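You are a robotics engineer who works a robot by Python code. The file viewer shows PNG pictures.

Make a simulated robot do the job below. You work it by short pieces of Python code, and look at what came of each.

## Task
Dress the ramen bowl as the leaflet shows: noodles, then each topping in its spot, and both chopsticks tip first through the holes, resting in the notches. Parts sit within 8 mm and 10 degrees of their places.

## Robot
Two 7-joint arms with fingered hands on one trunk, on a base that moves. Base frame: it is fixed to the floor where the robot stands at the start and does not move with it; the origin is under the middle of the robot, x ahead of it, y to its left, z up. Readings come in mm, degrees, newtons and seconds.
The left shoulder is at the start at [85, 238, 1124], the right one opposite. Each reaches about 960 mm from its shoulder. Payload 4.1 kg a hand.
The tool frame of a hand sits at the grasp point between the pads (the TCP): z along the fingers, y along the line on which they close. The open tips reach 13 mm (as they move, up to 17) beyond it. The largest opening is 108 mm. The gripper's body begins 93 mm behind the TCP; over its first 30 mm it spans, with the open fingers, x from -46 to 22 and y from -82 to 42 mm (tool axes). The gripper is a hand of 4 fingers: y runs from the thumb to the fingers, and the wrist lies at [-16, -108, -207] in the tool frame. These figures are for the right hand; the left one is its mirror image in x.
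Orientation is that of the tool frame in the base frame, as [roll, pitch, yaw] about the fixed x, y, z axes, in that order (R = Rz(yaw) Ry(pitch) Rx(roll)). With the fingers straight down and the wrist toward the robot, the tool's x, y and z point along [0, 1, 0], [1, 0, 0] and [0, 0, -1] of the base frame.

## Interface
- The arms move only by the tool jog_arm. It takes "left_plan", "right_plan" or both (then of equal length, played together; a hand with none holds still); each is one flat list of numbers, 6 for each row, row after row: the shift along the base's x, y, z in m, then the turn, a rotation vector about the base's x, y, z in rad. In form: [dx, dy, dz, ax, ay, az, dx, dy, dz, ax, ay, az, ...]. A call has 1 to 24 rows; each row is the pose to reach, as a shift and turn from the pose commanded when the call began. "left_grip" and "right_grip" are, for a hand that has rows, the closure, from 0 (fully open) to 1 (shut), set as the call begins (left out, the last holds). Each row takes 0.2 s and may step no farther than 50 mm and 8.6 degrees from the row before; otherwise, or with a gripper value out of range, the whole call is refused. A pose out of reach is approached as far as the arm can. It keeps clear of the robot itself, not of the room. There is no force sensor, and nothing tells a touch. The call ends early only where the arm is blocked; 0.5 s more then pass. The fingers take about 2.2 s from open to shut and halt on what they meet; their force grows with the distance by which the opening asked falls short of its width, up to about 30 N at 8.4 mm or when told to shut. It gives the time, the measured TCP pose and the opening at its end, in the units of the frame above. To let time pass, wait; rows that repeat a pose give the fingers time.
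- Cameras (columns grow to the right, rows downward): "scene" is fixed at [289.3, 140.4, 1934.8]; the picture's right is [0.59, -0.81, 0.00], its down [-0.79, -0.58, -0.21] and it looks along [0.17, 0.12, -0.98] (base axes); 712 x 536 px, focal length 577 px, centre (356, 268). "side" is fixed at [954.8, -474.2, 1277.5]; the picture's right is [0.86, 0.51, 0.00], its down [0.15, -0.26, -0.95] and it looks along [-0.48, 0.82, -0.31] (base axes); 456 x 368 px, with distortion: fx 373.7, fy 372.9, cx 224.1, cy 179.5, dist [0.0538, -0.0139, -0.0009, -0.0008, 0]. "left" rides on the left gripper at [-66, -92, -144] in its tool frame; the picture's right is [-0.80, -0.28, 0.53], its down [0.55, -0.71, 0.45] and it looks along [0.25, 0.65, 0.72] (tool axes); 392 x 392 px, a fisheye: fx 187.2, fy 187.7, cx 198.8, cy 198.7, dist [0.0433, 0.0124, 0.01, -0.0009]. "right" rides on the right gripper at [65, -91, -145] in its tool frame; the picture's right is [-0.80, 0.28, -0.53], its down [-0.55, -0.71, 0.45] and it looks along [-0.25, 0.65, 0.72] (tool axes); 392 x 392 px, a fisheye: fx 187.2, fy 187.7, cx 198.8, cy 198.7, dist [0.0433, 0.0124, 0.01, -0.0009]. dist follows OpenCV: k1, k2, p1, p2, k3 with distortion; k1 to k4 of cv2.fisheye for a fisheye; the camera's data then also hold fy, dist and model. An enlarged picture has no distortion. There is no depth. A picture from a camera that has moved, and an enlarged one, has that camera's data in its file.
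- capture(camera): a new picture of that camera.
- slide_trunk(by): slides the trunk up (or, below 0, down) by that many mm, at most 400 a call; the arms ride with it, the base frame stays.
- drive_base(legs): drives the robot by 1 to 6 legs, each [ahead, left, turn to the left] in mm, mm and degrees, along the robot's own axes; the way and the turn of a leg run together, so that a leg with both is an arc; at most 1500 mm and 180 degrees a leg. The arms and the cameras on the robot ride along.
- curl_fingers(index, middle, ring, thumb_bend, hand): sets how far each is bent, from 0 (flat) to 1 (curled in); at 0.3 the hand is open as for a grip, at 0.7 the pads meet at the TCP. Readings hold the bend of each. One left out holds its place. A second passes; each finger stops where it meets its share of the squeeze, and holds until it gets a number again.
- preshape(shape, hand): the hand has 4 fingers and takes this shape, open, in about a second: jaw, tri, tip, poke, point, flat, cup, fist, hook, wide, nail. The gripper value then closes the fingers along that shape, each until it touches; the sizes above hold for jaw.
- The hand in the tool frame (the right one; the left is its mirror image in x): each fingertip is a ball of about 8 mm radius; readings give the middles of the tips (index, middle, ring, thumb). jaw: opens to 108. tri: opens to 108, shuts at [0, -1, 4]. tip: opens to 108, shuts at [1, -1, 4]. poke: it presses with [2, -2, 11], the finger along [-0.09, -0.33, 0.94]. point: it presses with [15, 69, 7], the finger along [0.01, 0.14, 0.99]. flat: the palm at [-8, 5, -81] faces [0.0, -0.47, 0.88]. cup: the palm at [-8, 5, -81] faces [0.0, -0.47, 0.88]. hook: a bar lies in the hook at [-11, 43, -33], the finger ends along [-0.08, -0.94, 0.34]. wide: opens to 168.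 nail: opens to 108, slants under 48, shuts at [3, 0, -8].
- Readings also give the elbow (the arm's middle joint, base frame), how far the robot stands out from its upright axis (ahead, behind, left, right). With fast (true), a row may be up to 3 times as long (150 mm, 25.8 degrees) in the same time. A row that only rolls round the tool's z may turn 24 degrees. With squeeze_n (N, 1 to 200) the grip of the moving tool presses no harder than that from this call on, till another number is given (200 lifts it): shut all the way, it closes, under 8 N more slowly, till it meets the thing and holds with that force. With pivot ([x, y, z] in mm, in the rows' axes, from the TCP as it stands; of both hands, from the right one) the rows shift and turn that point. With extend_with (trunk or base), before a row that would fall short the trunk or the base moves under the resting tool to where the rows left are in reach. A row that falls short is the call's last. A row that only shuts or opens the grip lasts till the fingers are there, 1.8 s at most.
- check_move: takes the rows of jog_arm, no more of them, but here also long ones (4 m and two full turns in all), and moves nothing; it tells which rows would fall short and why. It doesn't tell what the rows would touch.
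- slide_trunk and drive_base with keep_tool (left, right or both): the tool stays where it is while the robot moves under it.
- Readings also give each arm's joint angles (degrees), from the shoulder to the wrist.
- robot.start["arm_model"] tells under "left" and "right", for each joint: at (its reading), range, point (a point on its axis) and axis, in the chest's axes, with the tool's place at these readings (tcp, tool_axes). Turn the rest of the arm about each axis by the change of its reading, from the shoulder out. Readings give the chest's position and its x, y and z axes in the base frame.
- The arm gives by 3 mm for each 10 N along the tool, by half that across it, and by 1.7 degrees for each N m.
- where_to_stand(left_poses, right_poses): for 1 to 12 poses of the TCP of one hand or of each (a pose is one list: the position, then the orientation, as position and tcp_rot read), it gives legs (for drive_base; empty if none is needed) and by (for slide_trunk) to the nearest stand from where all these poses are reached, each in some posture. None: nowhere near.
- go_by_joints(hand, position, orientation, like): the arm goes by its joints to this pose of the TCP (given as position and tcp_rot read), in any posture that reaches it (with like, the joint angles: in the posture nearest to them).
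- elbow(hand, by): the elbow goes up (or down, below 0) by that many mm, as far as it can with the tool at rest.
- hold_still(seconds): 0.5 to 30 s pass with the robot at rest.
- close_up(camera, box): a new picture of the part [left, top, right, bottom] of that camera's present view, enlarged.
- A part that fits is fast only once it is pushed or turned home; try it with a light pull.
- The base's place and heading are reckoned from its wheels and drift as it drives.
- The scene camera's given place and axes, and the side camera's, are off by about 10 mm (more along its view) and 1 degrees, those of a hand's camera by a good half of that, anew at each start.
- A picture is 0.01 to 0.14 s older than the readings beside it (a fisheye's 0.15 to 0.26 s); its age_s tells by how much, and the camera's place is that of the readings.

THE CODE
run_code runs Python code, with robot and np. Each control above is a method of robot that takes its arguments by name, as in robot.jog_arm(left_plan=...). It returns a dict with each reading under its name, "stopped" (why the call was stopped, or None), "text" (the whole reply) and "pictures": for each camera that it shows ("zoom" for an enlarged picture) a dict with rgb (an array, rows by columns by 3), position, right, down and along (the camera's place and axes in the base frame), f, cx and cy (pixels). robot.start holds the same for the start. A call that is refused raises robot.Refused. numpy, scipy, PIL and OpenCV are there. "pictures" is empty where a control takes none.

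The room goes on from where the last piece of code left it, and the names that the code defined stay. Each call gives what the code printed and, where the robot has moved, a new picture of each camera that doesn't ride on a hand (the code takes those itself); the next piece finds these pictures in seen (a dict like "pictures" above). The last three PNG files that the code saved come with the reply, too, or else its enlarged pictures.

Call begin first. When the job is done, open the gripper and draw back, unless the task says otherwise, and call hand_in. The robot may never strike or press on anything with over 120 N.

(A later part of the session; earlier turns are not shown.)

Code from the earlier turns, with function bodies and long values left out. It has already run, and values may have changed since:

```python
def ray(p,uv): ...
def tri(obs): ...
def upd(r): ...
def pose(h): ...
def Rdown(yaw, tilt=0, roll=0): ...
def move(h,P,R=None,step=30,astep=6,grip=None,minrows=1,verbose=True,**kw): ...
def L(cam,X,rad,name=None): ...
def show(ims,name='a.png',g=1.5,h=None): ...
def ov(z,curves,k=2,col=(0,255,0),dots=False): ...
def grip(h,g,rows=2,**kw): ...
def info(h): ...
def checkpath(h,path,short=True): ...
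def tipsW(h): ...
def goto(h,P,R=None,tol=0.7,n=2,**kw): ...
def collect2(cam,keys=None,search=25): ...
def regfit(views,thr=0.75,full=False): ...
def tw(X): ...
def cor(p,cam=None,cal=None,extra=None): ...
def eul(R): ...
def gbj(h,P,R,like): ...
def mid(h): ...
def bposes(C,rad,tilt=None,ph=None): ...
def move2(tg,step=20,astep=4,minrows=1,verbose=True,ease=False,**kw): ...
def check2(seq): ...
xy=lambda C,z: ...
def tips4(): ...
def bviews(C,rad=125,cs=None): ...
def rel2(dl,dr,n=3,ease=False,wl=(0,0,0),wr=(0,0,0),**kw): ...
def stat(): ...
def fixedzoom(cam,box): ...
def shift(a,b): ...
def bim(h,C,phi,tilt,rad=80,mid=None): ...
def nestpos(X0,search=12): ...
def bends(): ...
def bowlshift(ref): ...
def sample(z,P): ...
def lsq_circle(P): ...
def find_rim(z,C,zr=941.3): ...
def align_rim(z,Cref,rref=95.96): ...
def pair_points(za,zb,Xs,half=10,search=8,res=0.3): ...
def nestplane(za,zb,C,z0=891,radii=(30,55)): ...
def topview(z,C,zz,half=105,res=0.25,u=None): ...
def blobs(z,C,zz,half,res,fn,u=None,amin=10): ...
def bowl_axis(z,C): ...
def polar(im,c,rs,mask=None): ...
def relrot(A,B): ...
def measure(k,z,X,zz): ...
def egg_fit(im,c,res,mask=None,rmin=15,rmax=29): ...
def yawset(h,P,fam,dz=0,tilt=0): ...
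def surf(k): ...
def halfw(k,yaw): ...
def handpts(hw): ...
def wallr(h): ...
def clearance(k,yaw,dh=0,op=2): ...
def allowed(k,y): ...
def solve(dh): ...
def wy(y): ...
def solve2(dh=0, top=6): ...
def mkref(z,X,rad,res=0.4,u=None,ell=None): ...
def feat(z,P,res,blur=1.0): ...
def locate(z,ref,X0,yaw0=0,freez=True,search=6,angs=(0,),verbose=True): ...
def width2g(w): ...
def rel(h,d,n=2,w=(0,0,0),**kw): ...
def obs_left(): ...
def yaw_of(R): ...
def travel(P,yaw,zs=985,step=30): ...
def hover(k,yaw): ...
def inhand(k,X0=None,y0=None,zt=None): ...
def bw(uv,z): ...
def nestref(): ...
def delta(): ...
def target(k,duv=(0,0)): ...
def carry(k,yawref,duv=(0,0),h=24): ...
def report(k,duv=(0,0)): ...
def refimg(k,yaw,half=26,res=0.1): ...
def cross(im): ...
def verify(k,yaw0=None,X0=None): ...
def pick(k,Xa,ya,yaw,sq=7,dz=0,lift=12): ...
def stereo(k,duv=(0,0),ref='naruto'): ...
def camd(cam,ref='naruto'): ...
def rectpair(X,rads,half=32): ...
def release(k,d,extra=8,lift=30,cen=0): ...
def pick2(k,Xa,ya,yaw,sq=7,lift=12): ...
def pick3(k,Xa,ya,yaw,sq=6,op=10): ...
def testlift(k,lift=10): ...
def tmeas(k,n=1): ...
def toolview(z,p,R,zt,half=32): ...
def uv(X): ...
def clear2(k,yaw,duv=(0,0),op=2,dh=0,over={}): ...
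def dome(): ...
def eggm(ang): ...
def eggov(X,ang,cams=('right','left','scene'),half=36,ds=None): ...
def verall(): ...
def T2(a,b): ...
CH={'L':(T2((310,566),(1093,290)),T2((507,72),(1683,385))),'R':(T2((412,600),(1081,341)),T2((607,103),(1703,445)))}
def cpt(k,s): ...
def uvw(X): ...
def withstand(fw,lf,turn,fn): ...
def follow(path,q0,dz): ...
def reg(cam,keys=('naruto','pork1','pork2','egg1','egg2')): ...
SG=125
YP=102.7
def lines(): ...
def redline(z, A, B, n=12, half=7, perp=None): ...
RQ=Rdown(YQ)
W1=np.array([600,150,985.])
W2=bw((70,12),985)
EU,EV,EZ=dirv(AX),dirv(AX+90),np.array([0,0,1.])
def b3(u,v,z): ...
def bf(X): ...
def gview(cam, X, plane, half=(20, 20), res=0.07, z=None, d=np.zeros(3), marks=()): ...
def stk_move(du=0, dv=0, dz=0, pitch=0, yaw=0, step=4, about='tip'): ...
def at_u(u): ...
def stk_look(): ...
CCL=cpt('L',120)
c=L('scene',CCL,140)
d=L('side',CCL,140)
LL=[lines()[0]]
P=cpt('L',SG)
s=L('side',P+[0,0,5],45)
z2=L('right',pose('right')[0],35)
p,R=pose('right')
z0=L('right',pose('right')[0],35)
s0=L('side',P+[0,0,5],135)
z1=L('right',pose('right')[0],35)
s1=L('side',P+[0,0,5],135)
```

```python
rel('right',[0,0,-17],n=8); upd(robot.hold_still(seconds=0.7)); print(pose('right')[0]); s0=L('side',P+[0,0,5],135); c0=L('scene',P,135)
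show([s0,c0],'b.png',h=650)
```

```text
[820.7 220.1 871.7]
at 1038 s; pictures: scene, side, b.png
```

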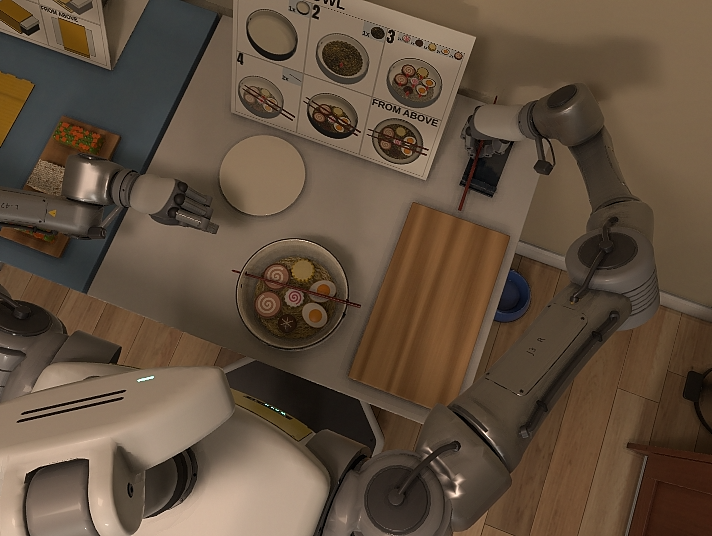

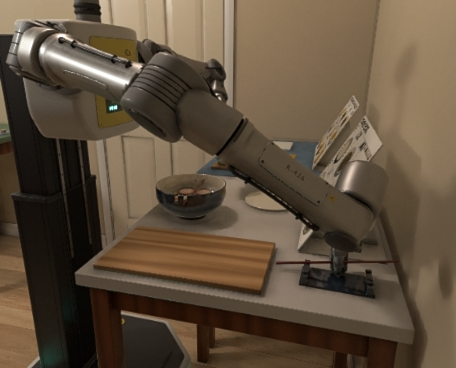

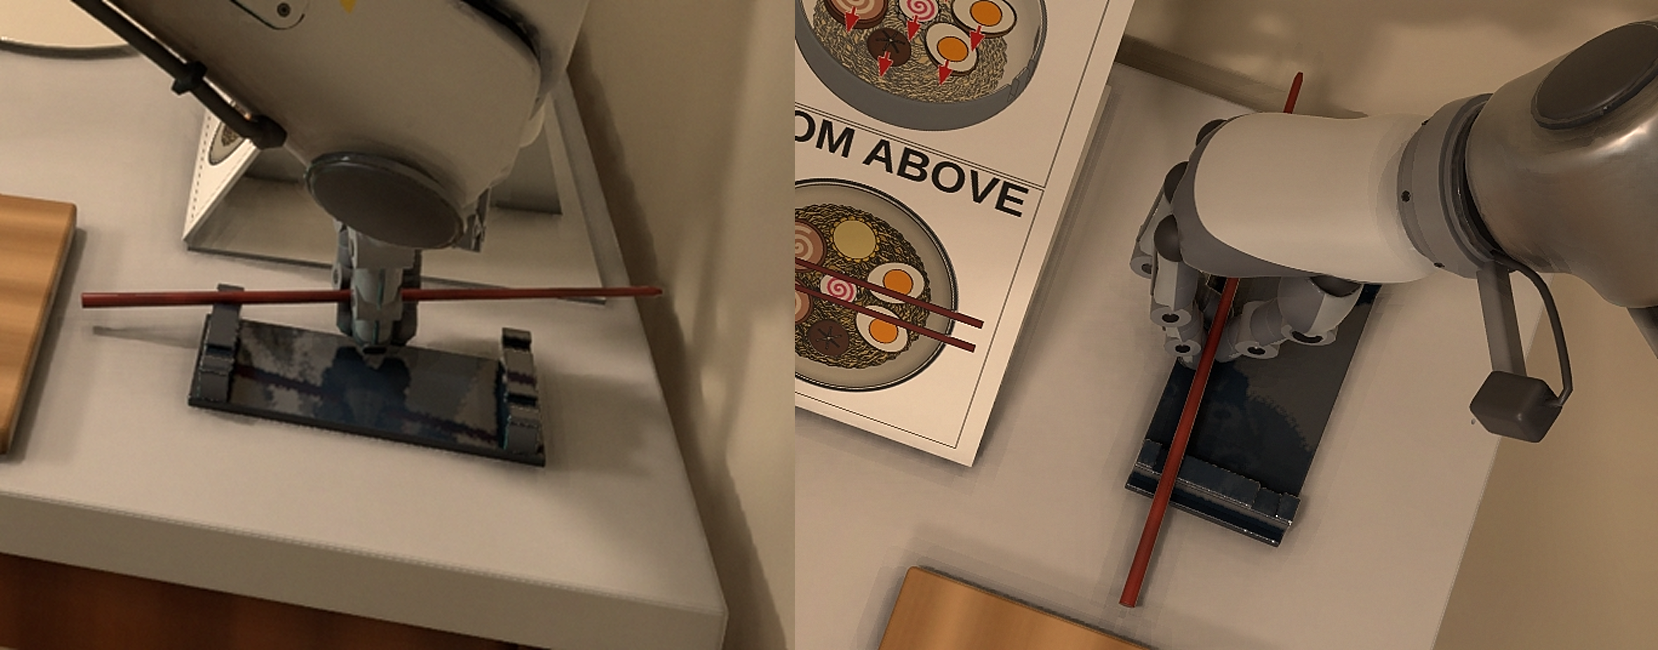

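```python
k1=s0['rgb'].shape[0]/650; k2=c0['rgb'].shape[0]/650; off=s0['rgb'].shape[1]/k1
def T3(a,b): return tri([(s0,(a[0]*k1,a[1]*k1)),(c0,((b[0]-off)*k2,b[1]*k2))])
Bt,e1=T3((82,300),(1127,603)); Tp,e2=T3((662,290),(1299,72)); print(Bt,e1,Tp,e2,np.linalg.norm(Tp-Bt))
b,t=CH['L']; ax_=(t-b)/np.linalg.norm(t-b); nl=np.cross(EZ,ax_)
for s_ in (0,64,125,184,240):
    X=Bt+(Tp-Bt)*s_/240; print(s_,'along %.1f left %.1f up %.1f'%((X-b)@ax_,(X-b)@nl,X[2]-cpt('L',s_)[2]))
```

```text
[698.68 182.61 862.35] [0.36 0.36] [924.78 251.55 899.46] [0.5 0.5] 239.27251420600496
0 along -0.8 left -6.4 up -8.9
64 along 62.0 left -1.9 up 1.5
125 along 121.8 left 2.5 up 11.4
184 along 179.7 left 6.7 up 21.0
240 along 234.6 left 10.6 up 30.1
at 1038 s; pictures: none, as the robot has not moved
```

```python
def fitstick(B0,T0,cams=('scene','side'),rad=135,n=16):
    # line fit from red centre lines in two cameras; returns points at the same stations as B0,T0
    B0=np.array(B0,float);T0=np.array(T0,float); planes=[]; ims=[]
    for cam in cams:
        z=L(cam,(B0+T0)/2,rad); ims.append(z); o=redline(z,B0+(T0-B0)*0.03,B0+(T0-B0)*0.96,n=n*2,half=14)
        D=np.array([ray(z,a[1])[0] for a in o]); 
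        for _ in range(3):
            nrm=np.linalg.svd(D)[2][-1]; r_=np.abs(D@nrm); D=D[r_<max(2.5*np.median(r_),3e-4)]
        planes.append((nrm,nrm@z['position'],len(D)))
    a=(T0-B0)/np.linalg.norm(T0-B0); out=[np.linalg.solve(np.array([planes[0][0],planes[1][0],a]),[planes[0][1],planes[1][1],a@X]) for X in (B0,T0)]
    return out[0],out[1],ims,[p_[2] for p_ in planes]
def rep(Bt,Tp):
    print([('s%d'%s_,round(float((Bt+(Tp-Bt)*s_/240-b)@nl),1),round(float((Bt+(Tp-Bt)*s_/240)[2]-cpt('L',s_)[2]),1)) for s_ in (0,64,125,184,240)])
rel('right',-3.4*nl,n=3); upd(robot.hold_still(seconds=0.7))
Bt,Tp,ims,nn=fitstick(Bt,Tp-5*nl); print(nn); rep(Bt,Tp)
grip('right',width2g(2.5),rows=3); upd(robot.hold_still(seconds=0.7)); info('right')
Bt,Tp,ims,nn=fitstick(Bt+[0,0,2],Tp-[0,0,7]); print(nn); rep(Bt,Tp); show(ims,'b.png',h=650)
```

```text
[21, 23]
[('s0', -3.4, -9.6), ('s64', -2.0, 1.2), ('s125', -0.7, 11.5), ('s184', 0.5, 21.4), ('s240', 1.7, 30.8)]
right tri w 2.9 bend [0.7, 0.7, 0.95, 0.69] tips [[10.0, 7.9, 3.7], [-9.1, 7.4, 3.4], [-27.2, -7.0, -59.8], [1.8, -10.0, 2.7]]
[16, 19]
[('s0', -2.9, -1.3), ('s64', -1.9, 0.6), ('s125', -0.9, 2.5), ('s184', 0.0, 4.3), ('s240', 0.9, 6.0)]
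at 1041 s; pictures: scene, side, b.png
```

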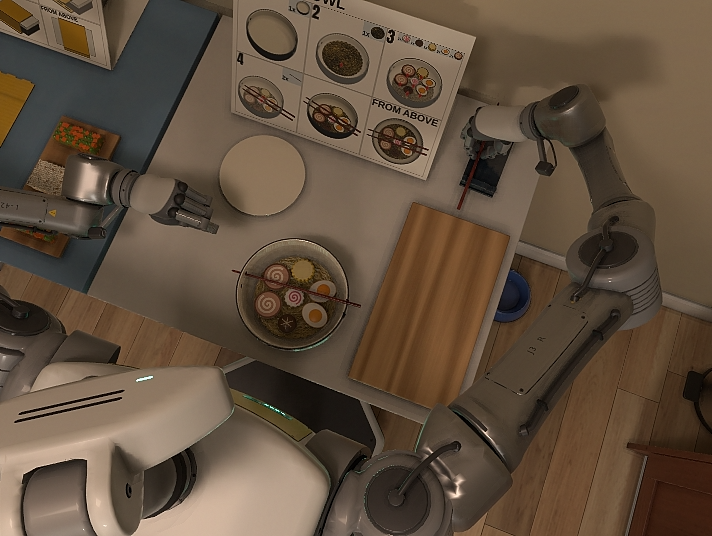

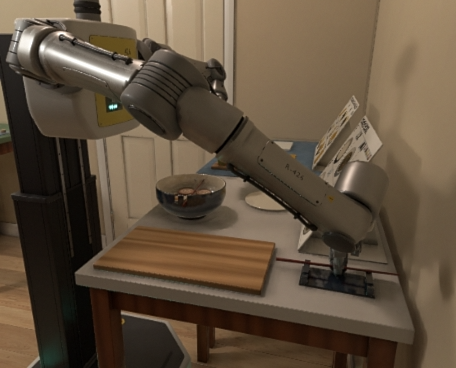

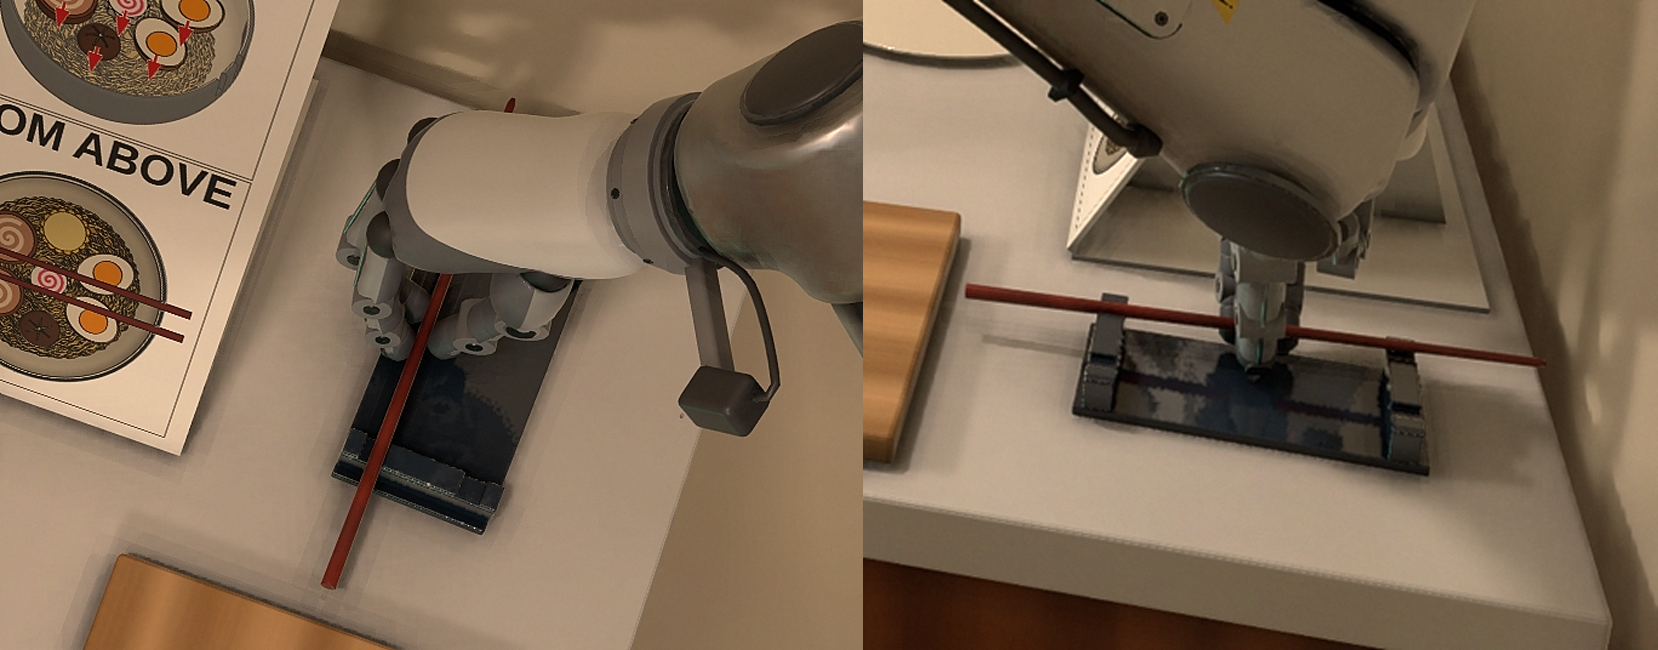

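```python
grip('right',width2g(11),rows=3); upd(robot.hold_still(seconds=0.7)); info('right')
Bt,Tp,ims,nn=fitstick(cpt('L',0),cpt('L',240)); print(nn); rep(Bt,Tp)
rel('right',[0,0,2.8]-0.5*nl,n=2); upd(robot.hold_still(seconds=0.7)); print(pose('right')[0])
M=(Bt+Tp)/2; s=L('side',M+[0,0,3],32); z2=L('right',pose('right')[0],30)
tw_=tipsW('right')[[0,1,3]]; p,R=pose('right'); print('stick in tool',R.inv().apply(M-p))
show([ov(z2,[np.linspace(Bt,Tp,30)]+[[t] for t in tw_]),ov(s,[np.linspace(Bt,Tp,30)]+[[t] for t in tw_])],'a.png',h=750)
```

```text
right tri w 11.2 bend [0.66, 0.66, 0.95, 0.66] tips [[9.2, 13.1, 4.0], [-9.8, 13.2, 4.5], [-27.2, -7.0, -59.8], [0.2, -12.8, 2.4]]
[17, 22]
[('s0', -1.8, 0.2), ('s64', -1.2, 0.3), ('s125', -0.5, 0.3), ('s184', 0.1, 0.4), ('s240', 0.7, 0.4)]
[821.6 214.6 874.4]
stick in tool [6.05 1.91 3.75]
at 1044 s; pictures: scene, side, a.png
```

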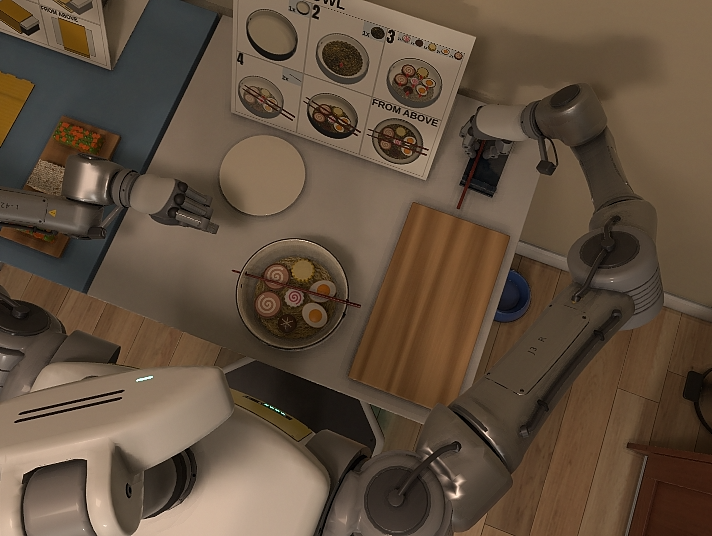

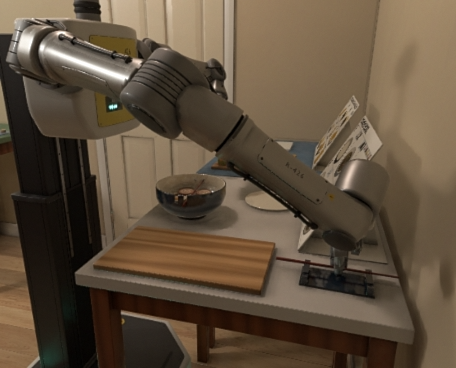

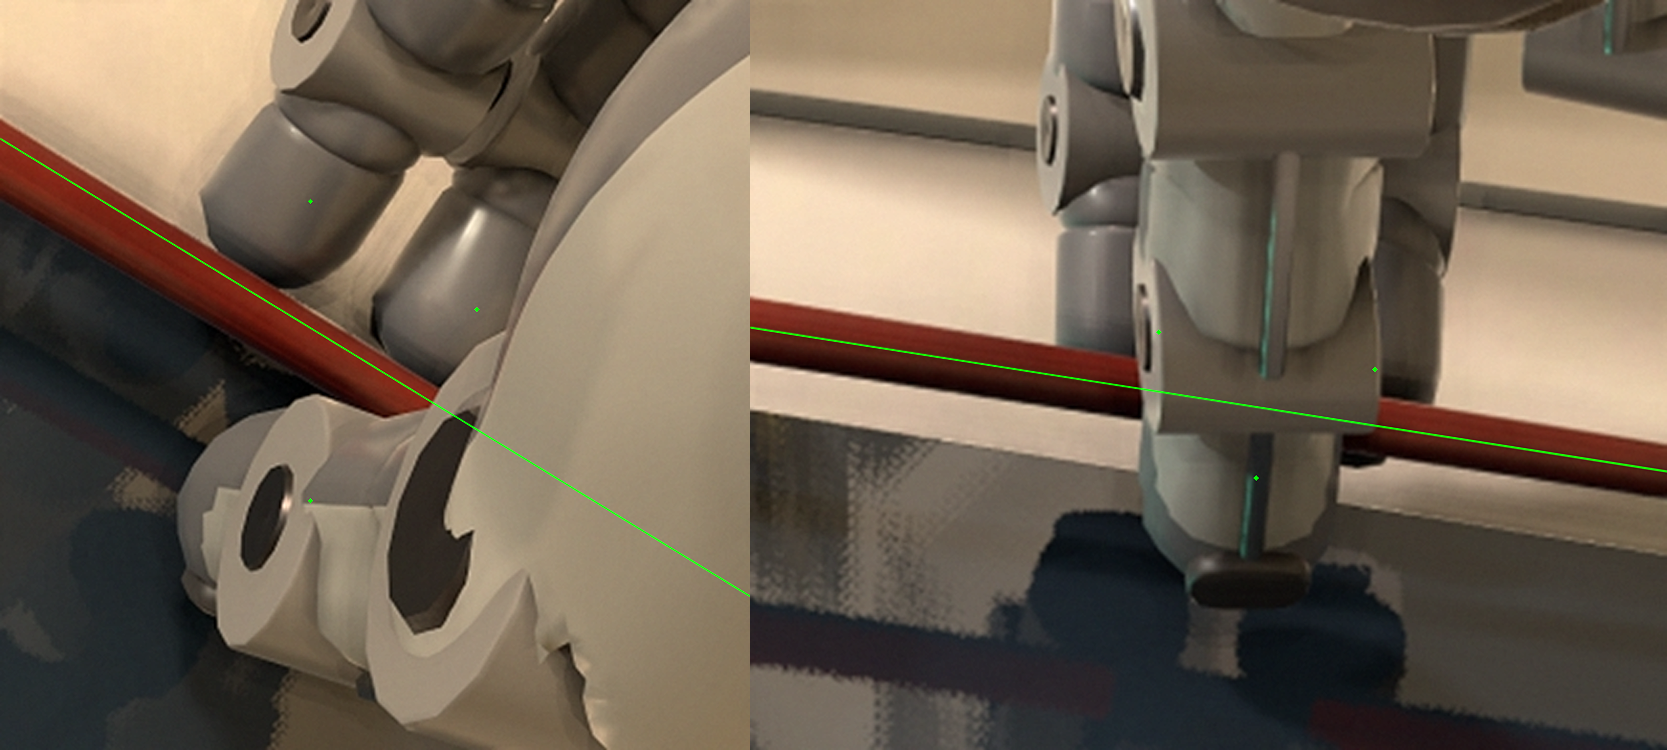

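```python
grip('right',width2g(1.5),rows=3,squeeze_n=6); upd(robot.hold_still(seconds=1.2)); info('right')
Bt,Tp,ims,nn=fitstick(Bt,Tp); print(nn); rep(Bt,Tp)
z0=L('right',pose('right')[0],30)
rel('right',[0,0,7],n=3); upd(robot.hold_still(seconds=1.5)); info('right')
Bt,Tp,ims,nn=fitstick(Bt+[0,0,7],Tp+[0,0,7]); print(nn); rep(Bt,Tp)
z1=L('right',pose('right')[0],30); show([z0,z1],'a.png',h=550); show(ims,'b.png',h=600)
```

```text
right tri w 2.8 bend [0.69, 0.7, 1.0, 0.68] tips [[9.1, 8.0, 4.8], [-8.7, 7.5, 3.7], [-27.7, -5.5, -71.1], [1.5, -10.0, 2.6]]
[16, 20]
[('s0', -0.4, 0.3), ('s64', -1.6, 0.4), ('s125', -2.8, 0.5), ('s184', -3.9, 0.6), ('s240', -5.0, 0.7)]
right tri w 2.7 bend [0.69, 0.7, 1.0, 0.68] tips [[9.0, 7.7, 4.9], [-8.7, 7.5, 3.7], [-27.7, -5.5, -71.1], [1.5, -10.0, 2.6]]
[17, 24]
[('s0', -1.3, 6.7), ('s64', -2.2, 7.9), ('s125', -3.0, 8.9), ('s184', -3.8, 10.0), ('s240', -4.5, 10.9)]
at 1050 s; pictures: scene, side, a.png, b.png
```

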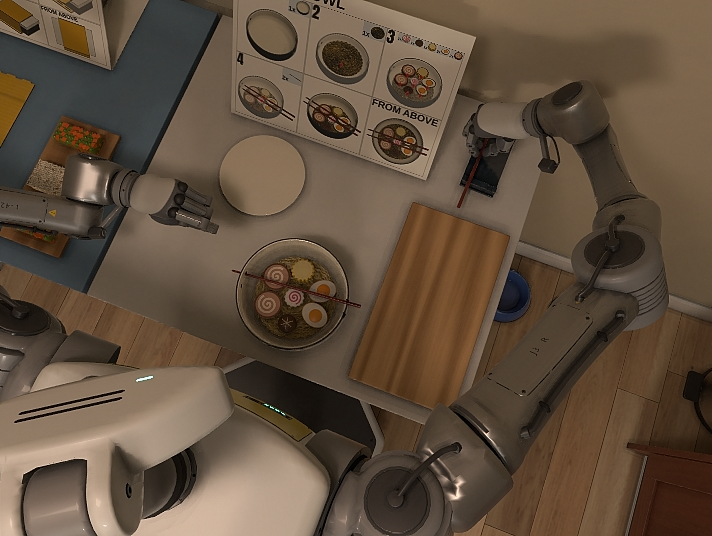

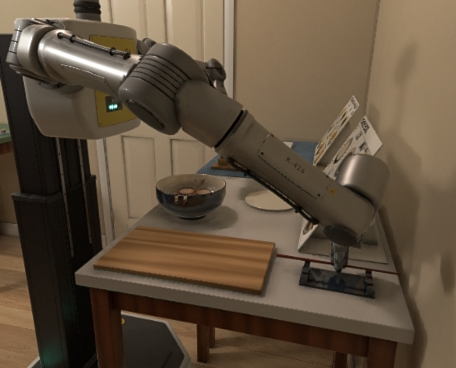

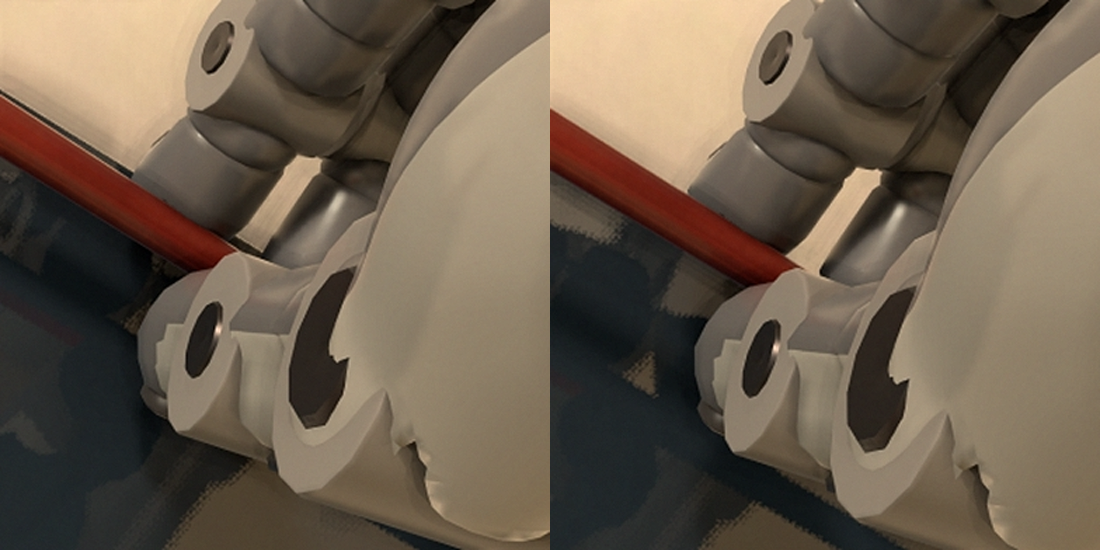

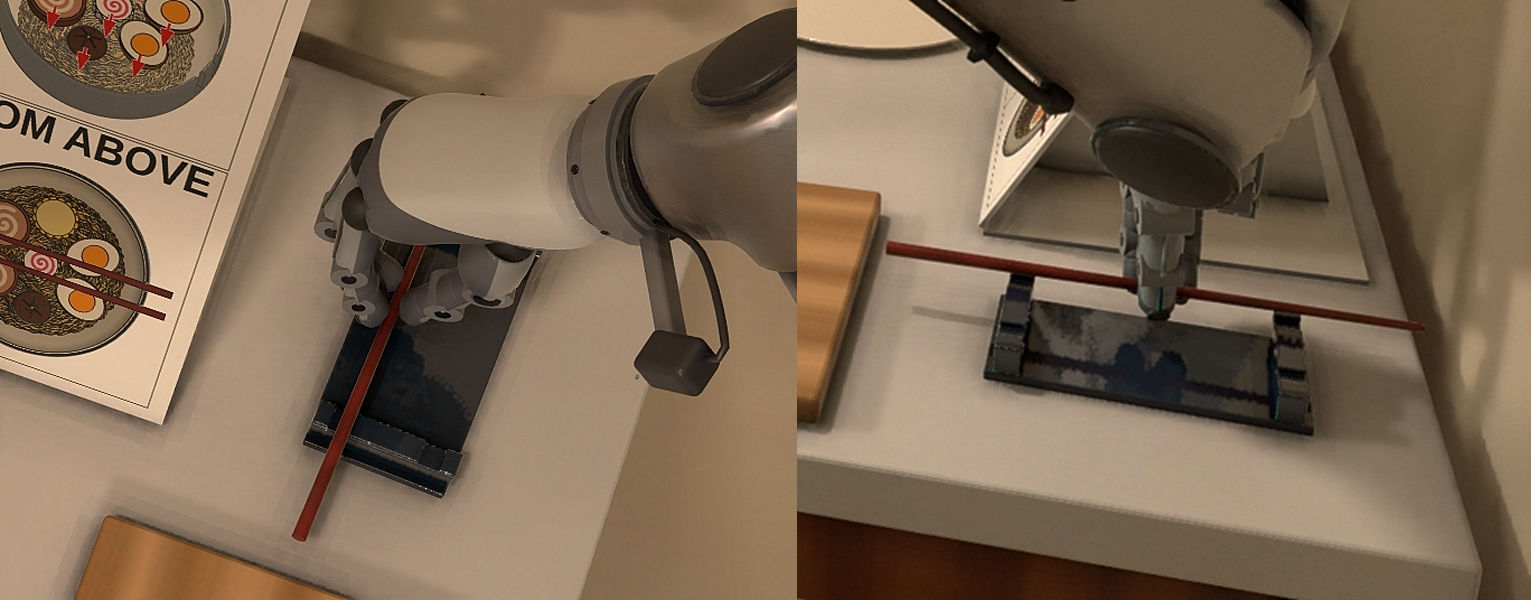

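```python
upd(robot.hold_still(seconds=3)); B2,T2_,ims,nn=fitstick(Bt,Tp); rep(B2,T2_)
if np.linalg.norm(B2-Bt)<1.2 and np.linalg.norm(T2_-Tp)<1.2:
    p,R=pose('right'); tB,tT=R.inv().apply(B2-p),R.inv().apply(T2_-p); print(tB,tT)
    rel('right',[0,0,18],n=3); move('right',xy(cpt('R',SG),950),Rdown(YP),step=12,verbose=False); move('right',W1,Rdown(YP),step=18,verbose=False); info('right')
    W3=bw((70,-12),985); move('right',W3,RQ,step=15,astep=4.5); upd(robot.hold_still(seconds=0.7)); info('right')
    p,R=pose('right'); STK={'tip':p+R.apply(tT),'butt':p+R.apply(tB)}; print(bf(STK['tip']),bf(STK['butt'])); stk_look()
```

```text
[('s0', -1.6, 6.6), ('s64', -2.3, 7.7), ('s125', -3.0, 8.8), ('s184', -3.7, 9.9), ('s240', -4.3, 10.9)]
[125.14  -0.41   4.44] [-114.99   -2.99    2.04]
right tri w 0.7 bend [0.69, 0.69, 1.0, 0.69] tips [[9.4, 7.5, 4.5], [-8.9, 8.1, 5.5], [-27.7, -5.5, -71.1], [2.1, -9.6, 2.8]]
right at [383.5 264.2 986.2] err [-1.6   0.42  1.2 ] rot err [-0.22  0.03  0.02] w 0.3 J [99.1, 35.4, -112.3, 115.9, -48.5, 59.1, 66.3]
right tri w 0.6 bend [0.69, 0.7, 1.0, 0.69] tips [[9.4, 7.5, 4.5], [-8.9, 7.5, 4.2], [-27.7, -5.5, -71.1], [0.9, -10.1, 3.7]]
[-47.38  -9.93 983.15] [192.75 -12.84 981.6 ]
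at 1065 s; pictures: scene, side, a.png, b.png
```

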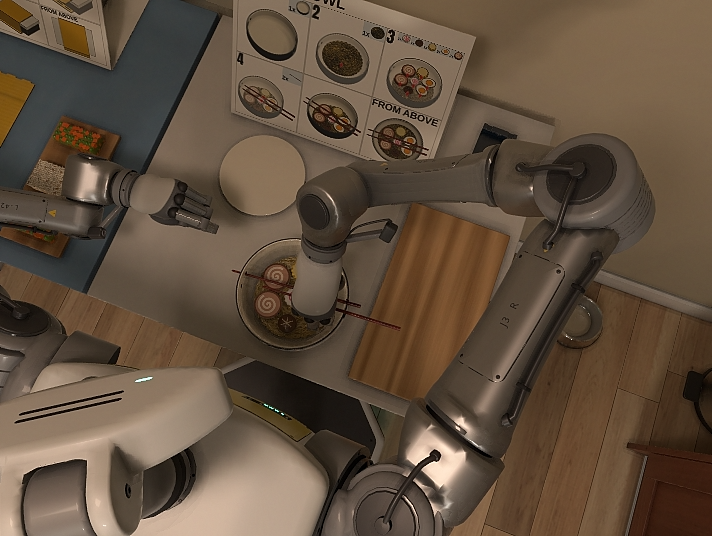

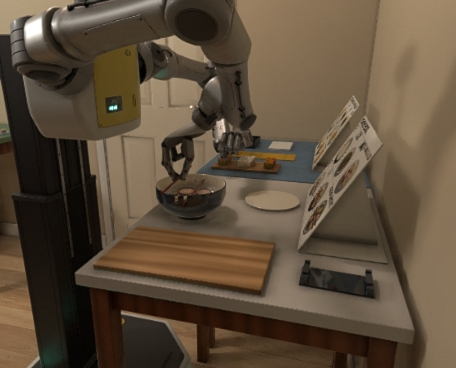

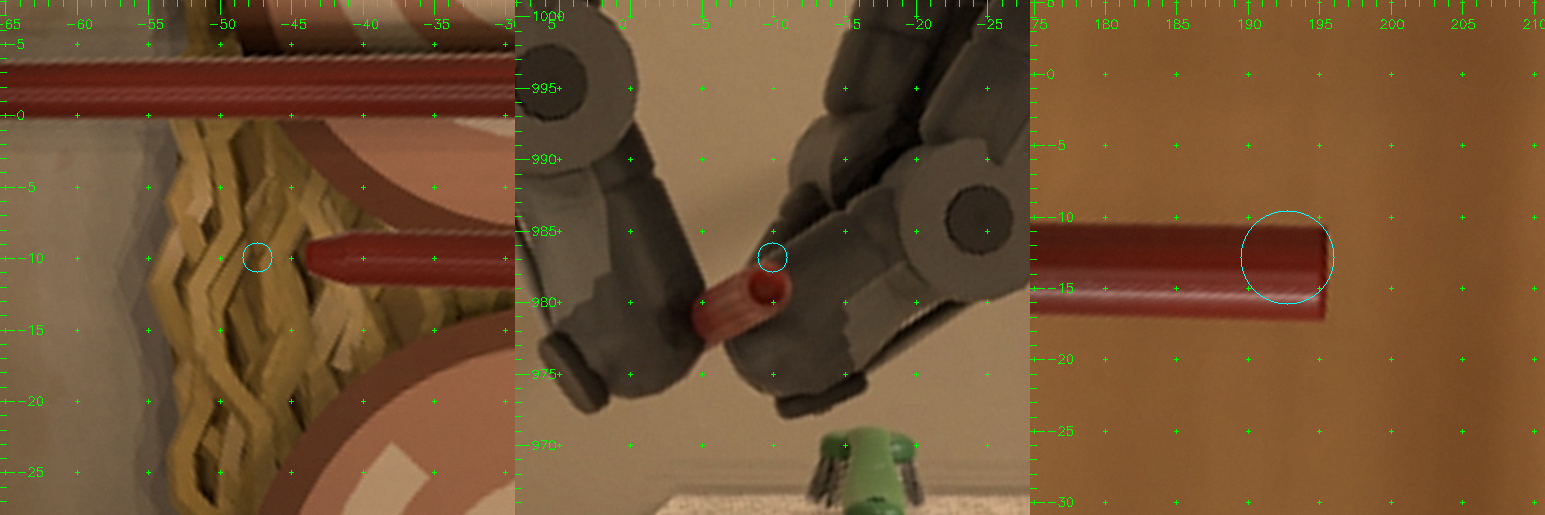

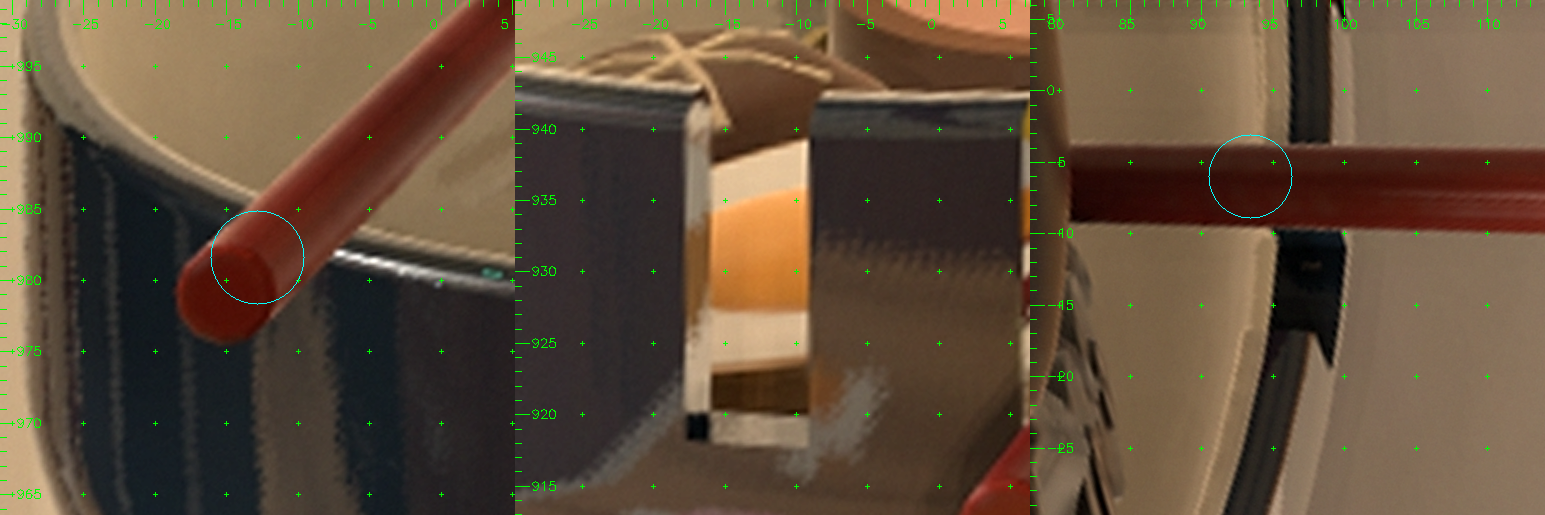

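```python
STK={'tip':b3(-44.2,-9.7,981.2),'butt':b3(195.5,-13.8,980.3)}
stk_move(-40,-2.3,-39,pitch=2.7,yaw=0.98,step=8); stk_look(); info('right')
```

```text
tcp [ 28.95 -12.76 952.1 ] tip [-84.2 -12.  942.2] butt [155.31 -12.   952.59] w 1.7 None
right tri w 0.9 bend [0.69, 0.7, 1.0, 0.69] tips [[9.4, 7.5, 4.5], [-10.2, 7.5, 5.0], [-27.7, -5.5, -71.1], [0.9, -10.1, 3.7]]
at 1068 s; pictures: scene, side, a.png, b.png
```

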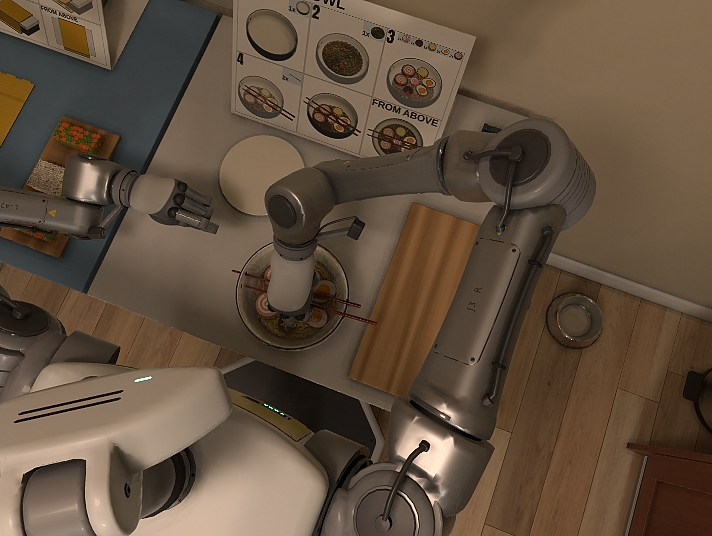

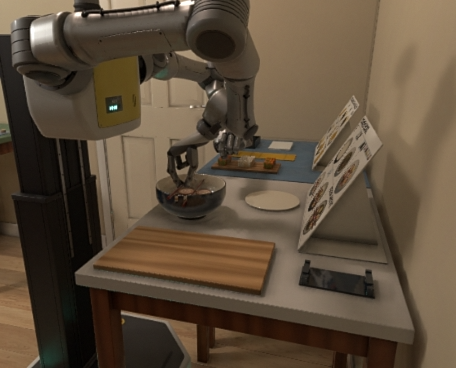

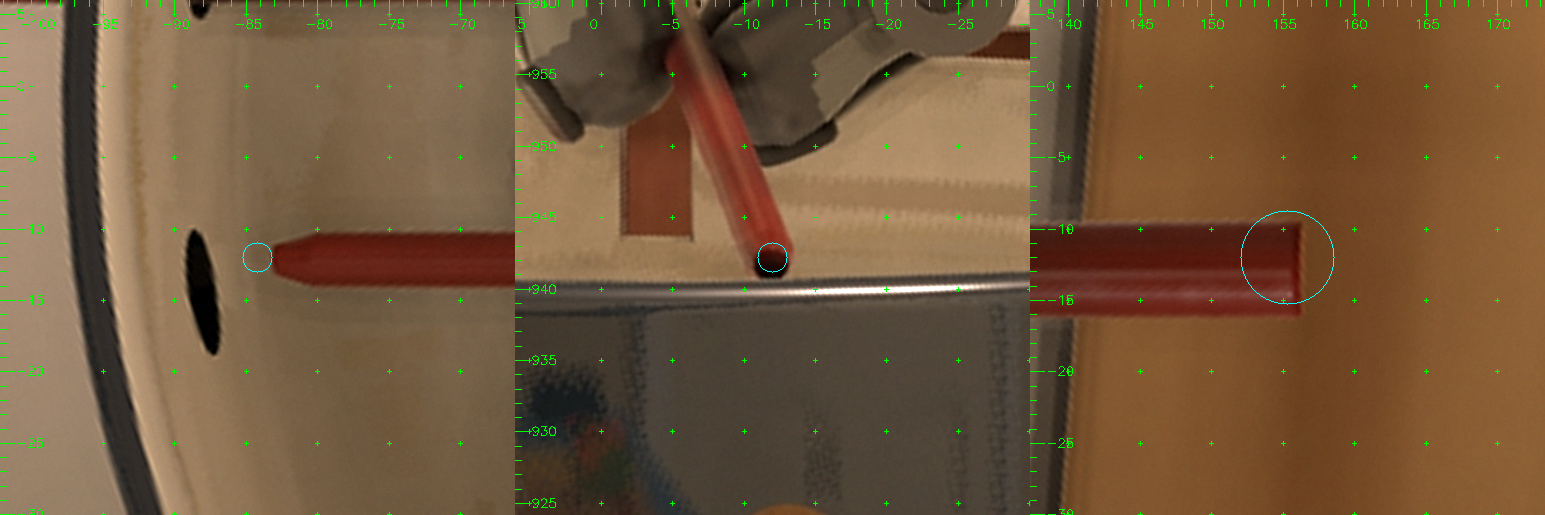

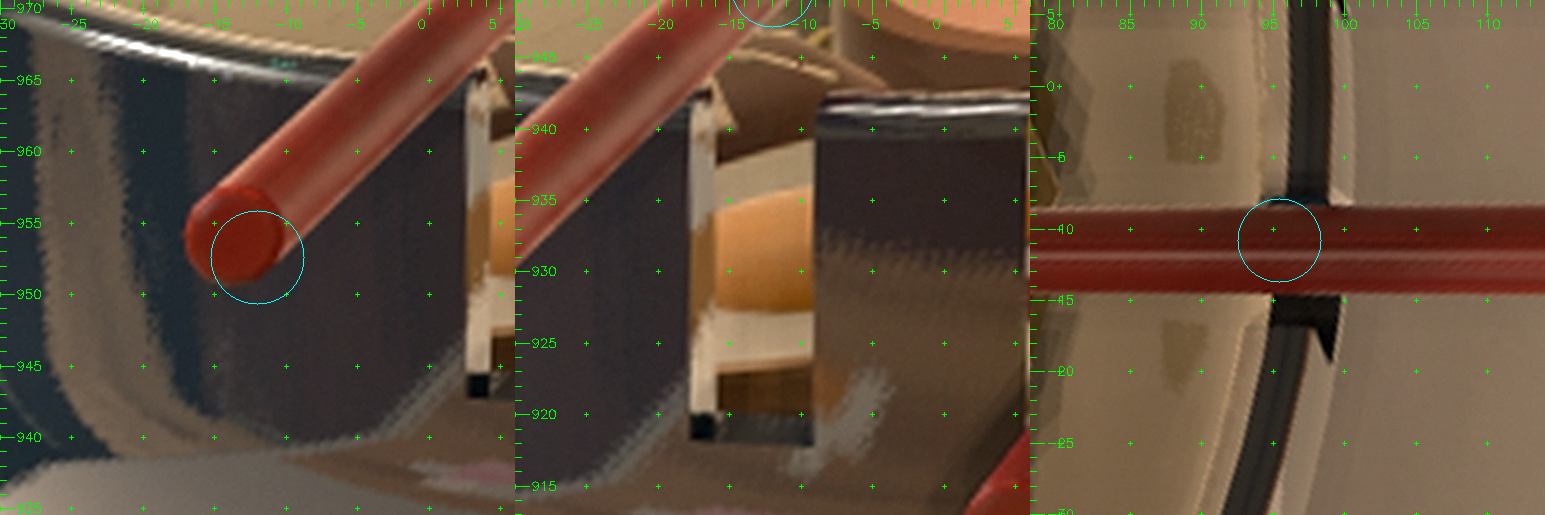

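```python
STK={'tip':b3(-83.1,-12.0,941.9),'butt':b3(156.2,-13.2,954.5)}
stk_move(-3,0.2,-18.4,yaw=0.12,step=3); stk_look()
```

```text
tcp [ 26.22 -11.81 932.8 ] tip [-86.1 -11.8 923.5] butt [153.2 -12.5 936.1] w 1.2 None
at 1070 s; pictures: scene, side, a.png, b.png
```

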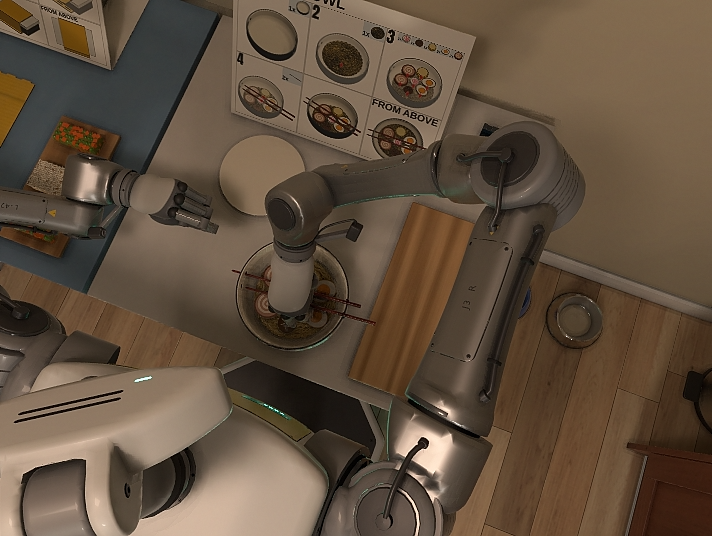

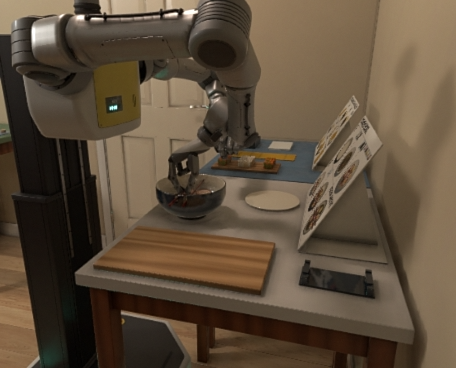

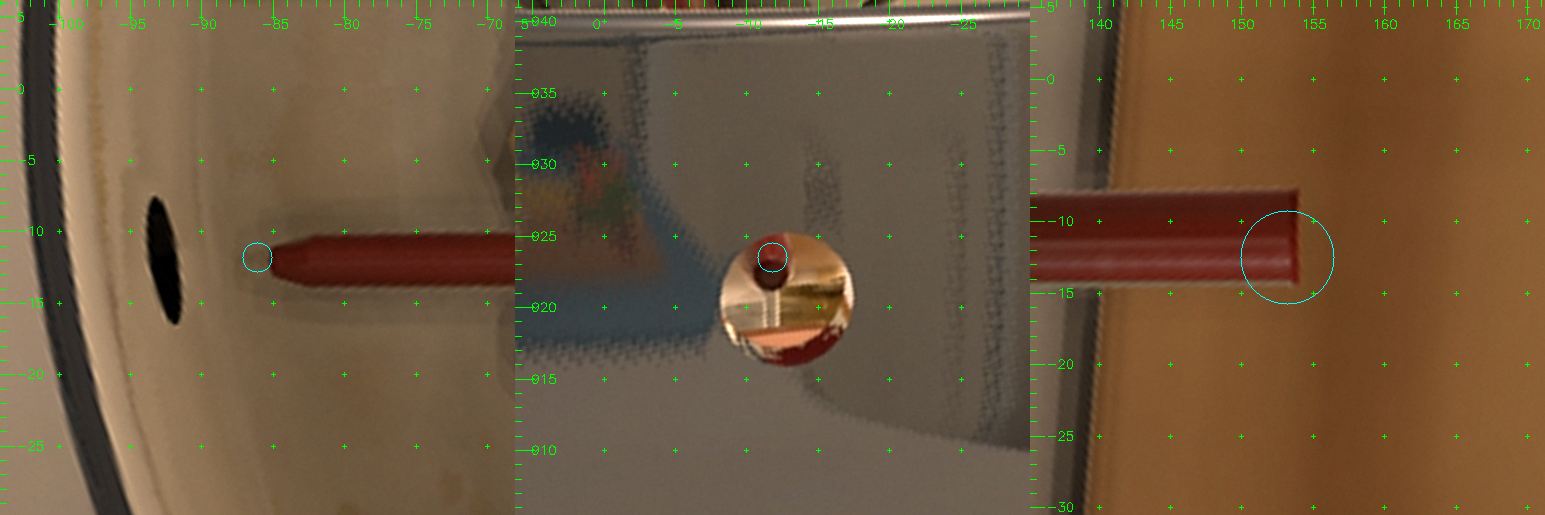

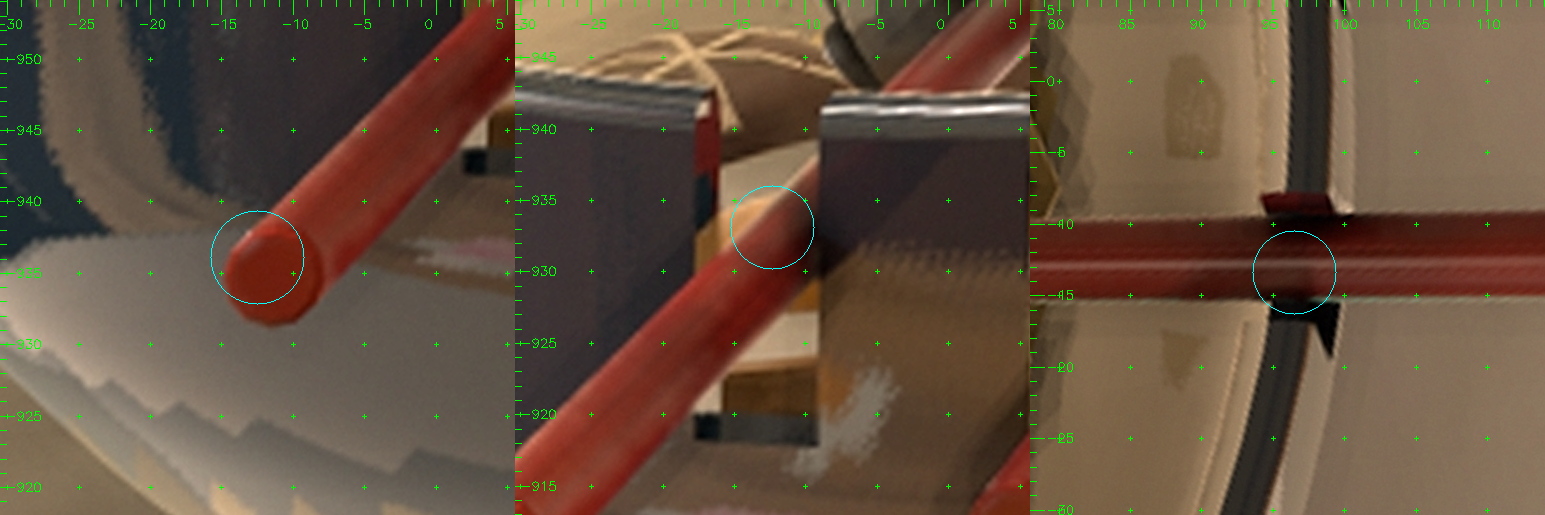

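```python
STK={'tip':b3(-85.1,-11.9,922.6),'butt':b3(154,-11.0,935.3)}
stk_move(-3,-0.5,0.7,yaw=-0.1); stk_move(-14,0,-0.3,step=2); stk_look()
```

```text
tcp [ 23.93 -15.04 930.8 ] tip [-88.1 -12.4 923.3] butt [151.   -11.92 936.  ] w 0.0 None
tcp [  9.35 -14.94 931.2 ] tip [-102.1  -12.4  923. ] butt [137.   -11.92 935.7 ] w 0.7 None
at 1074 s; pictures: scene, side, a.png, b.png
```

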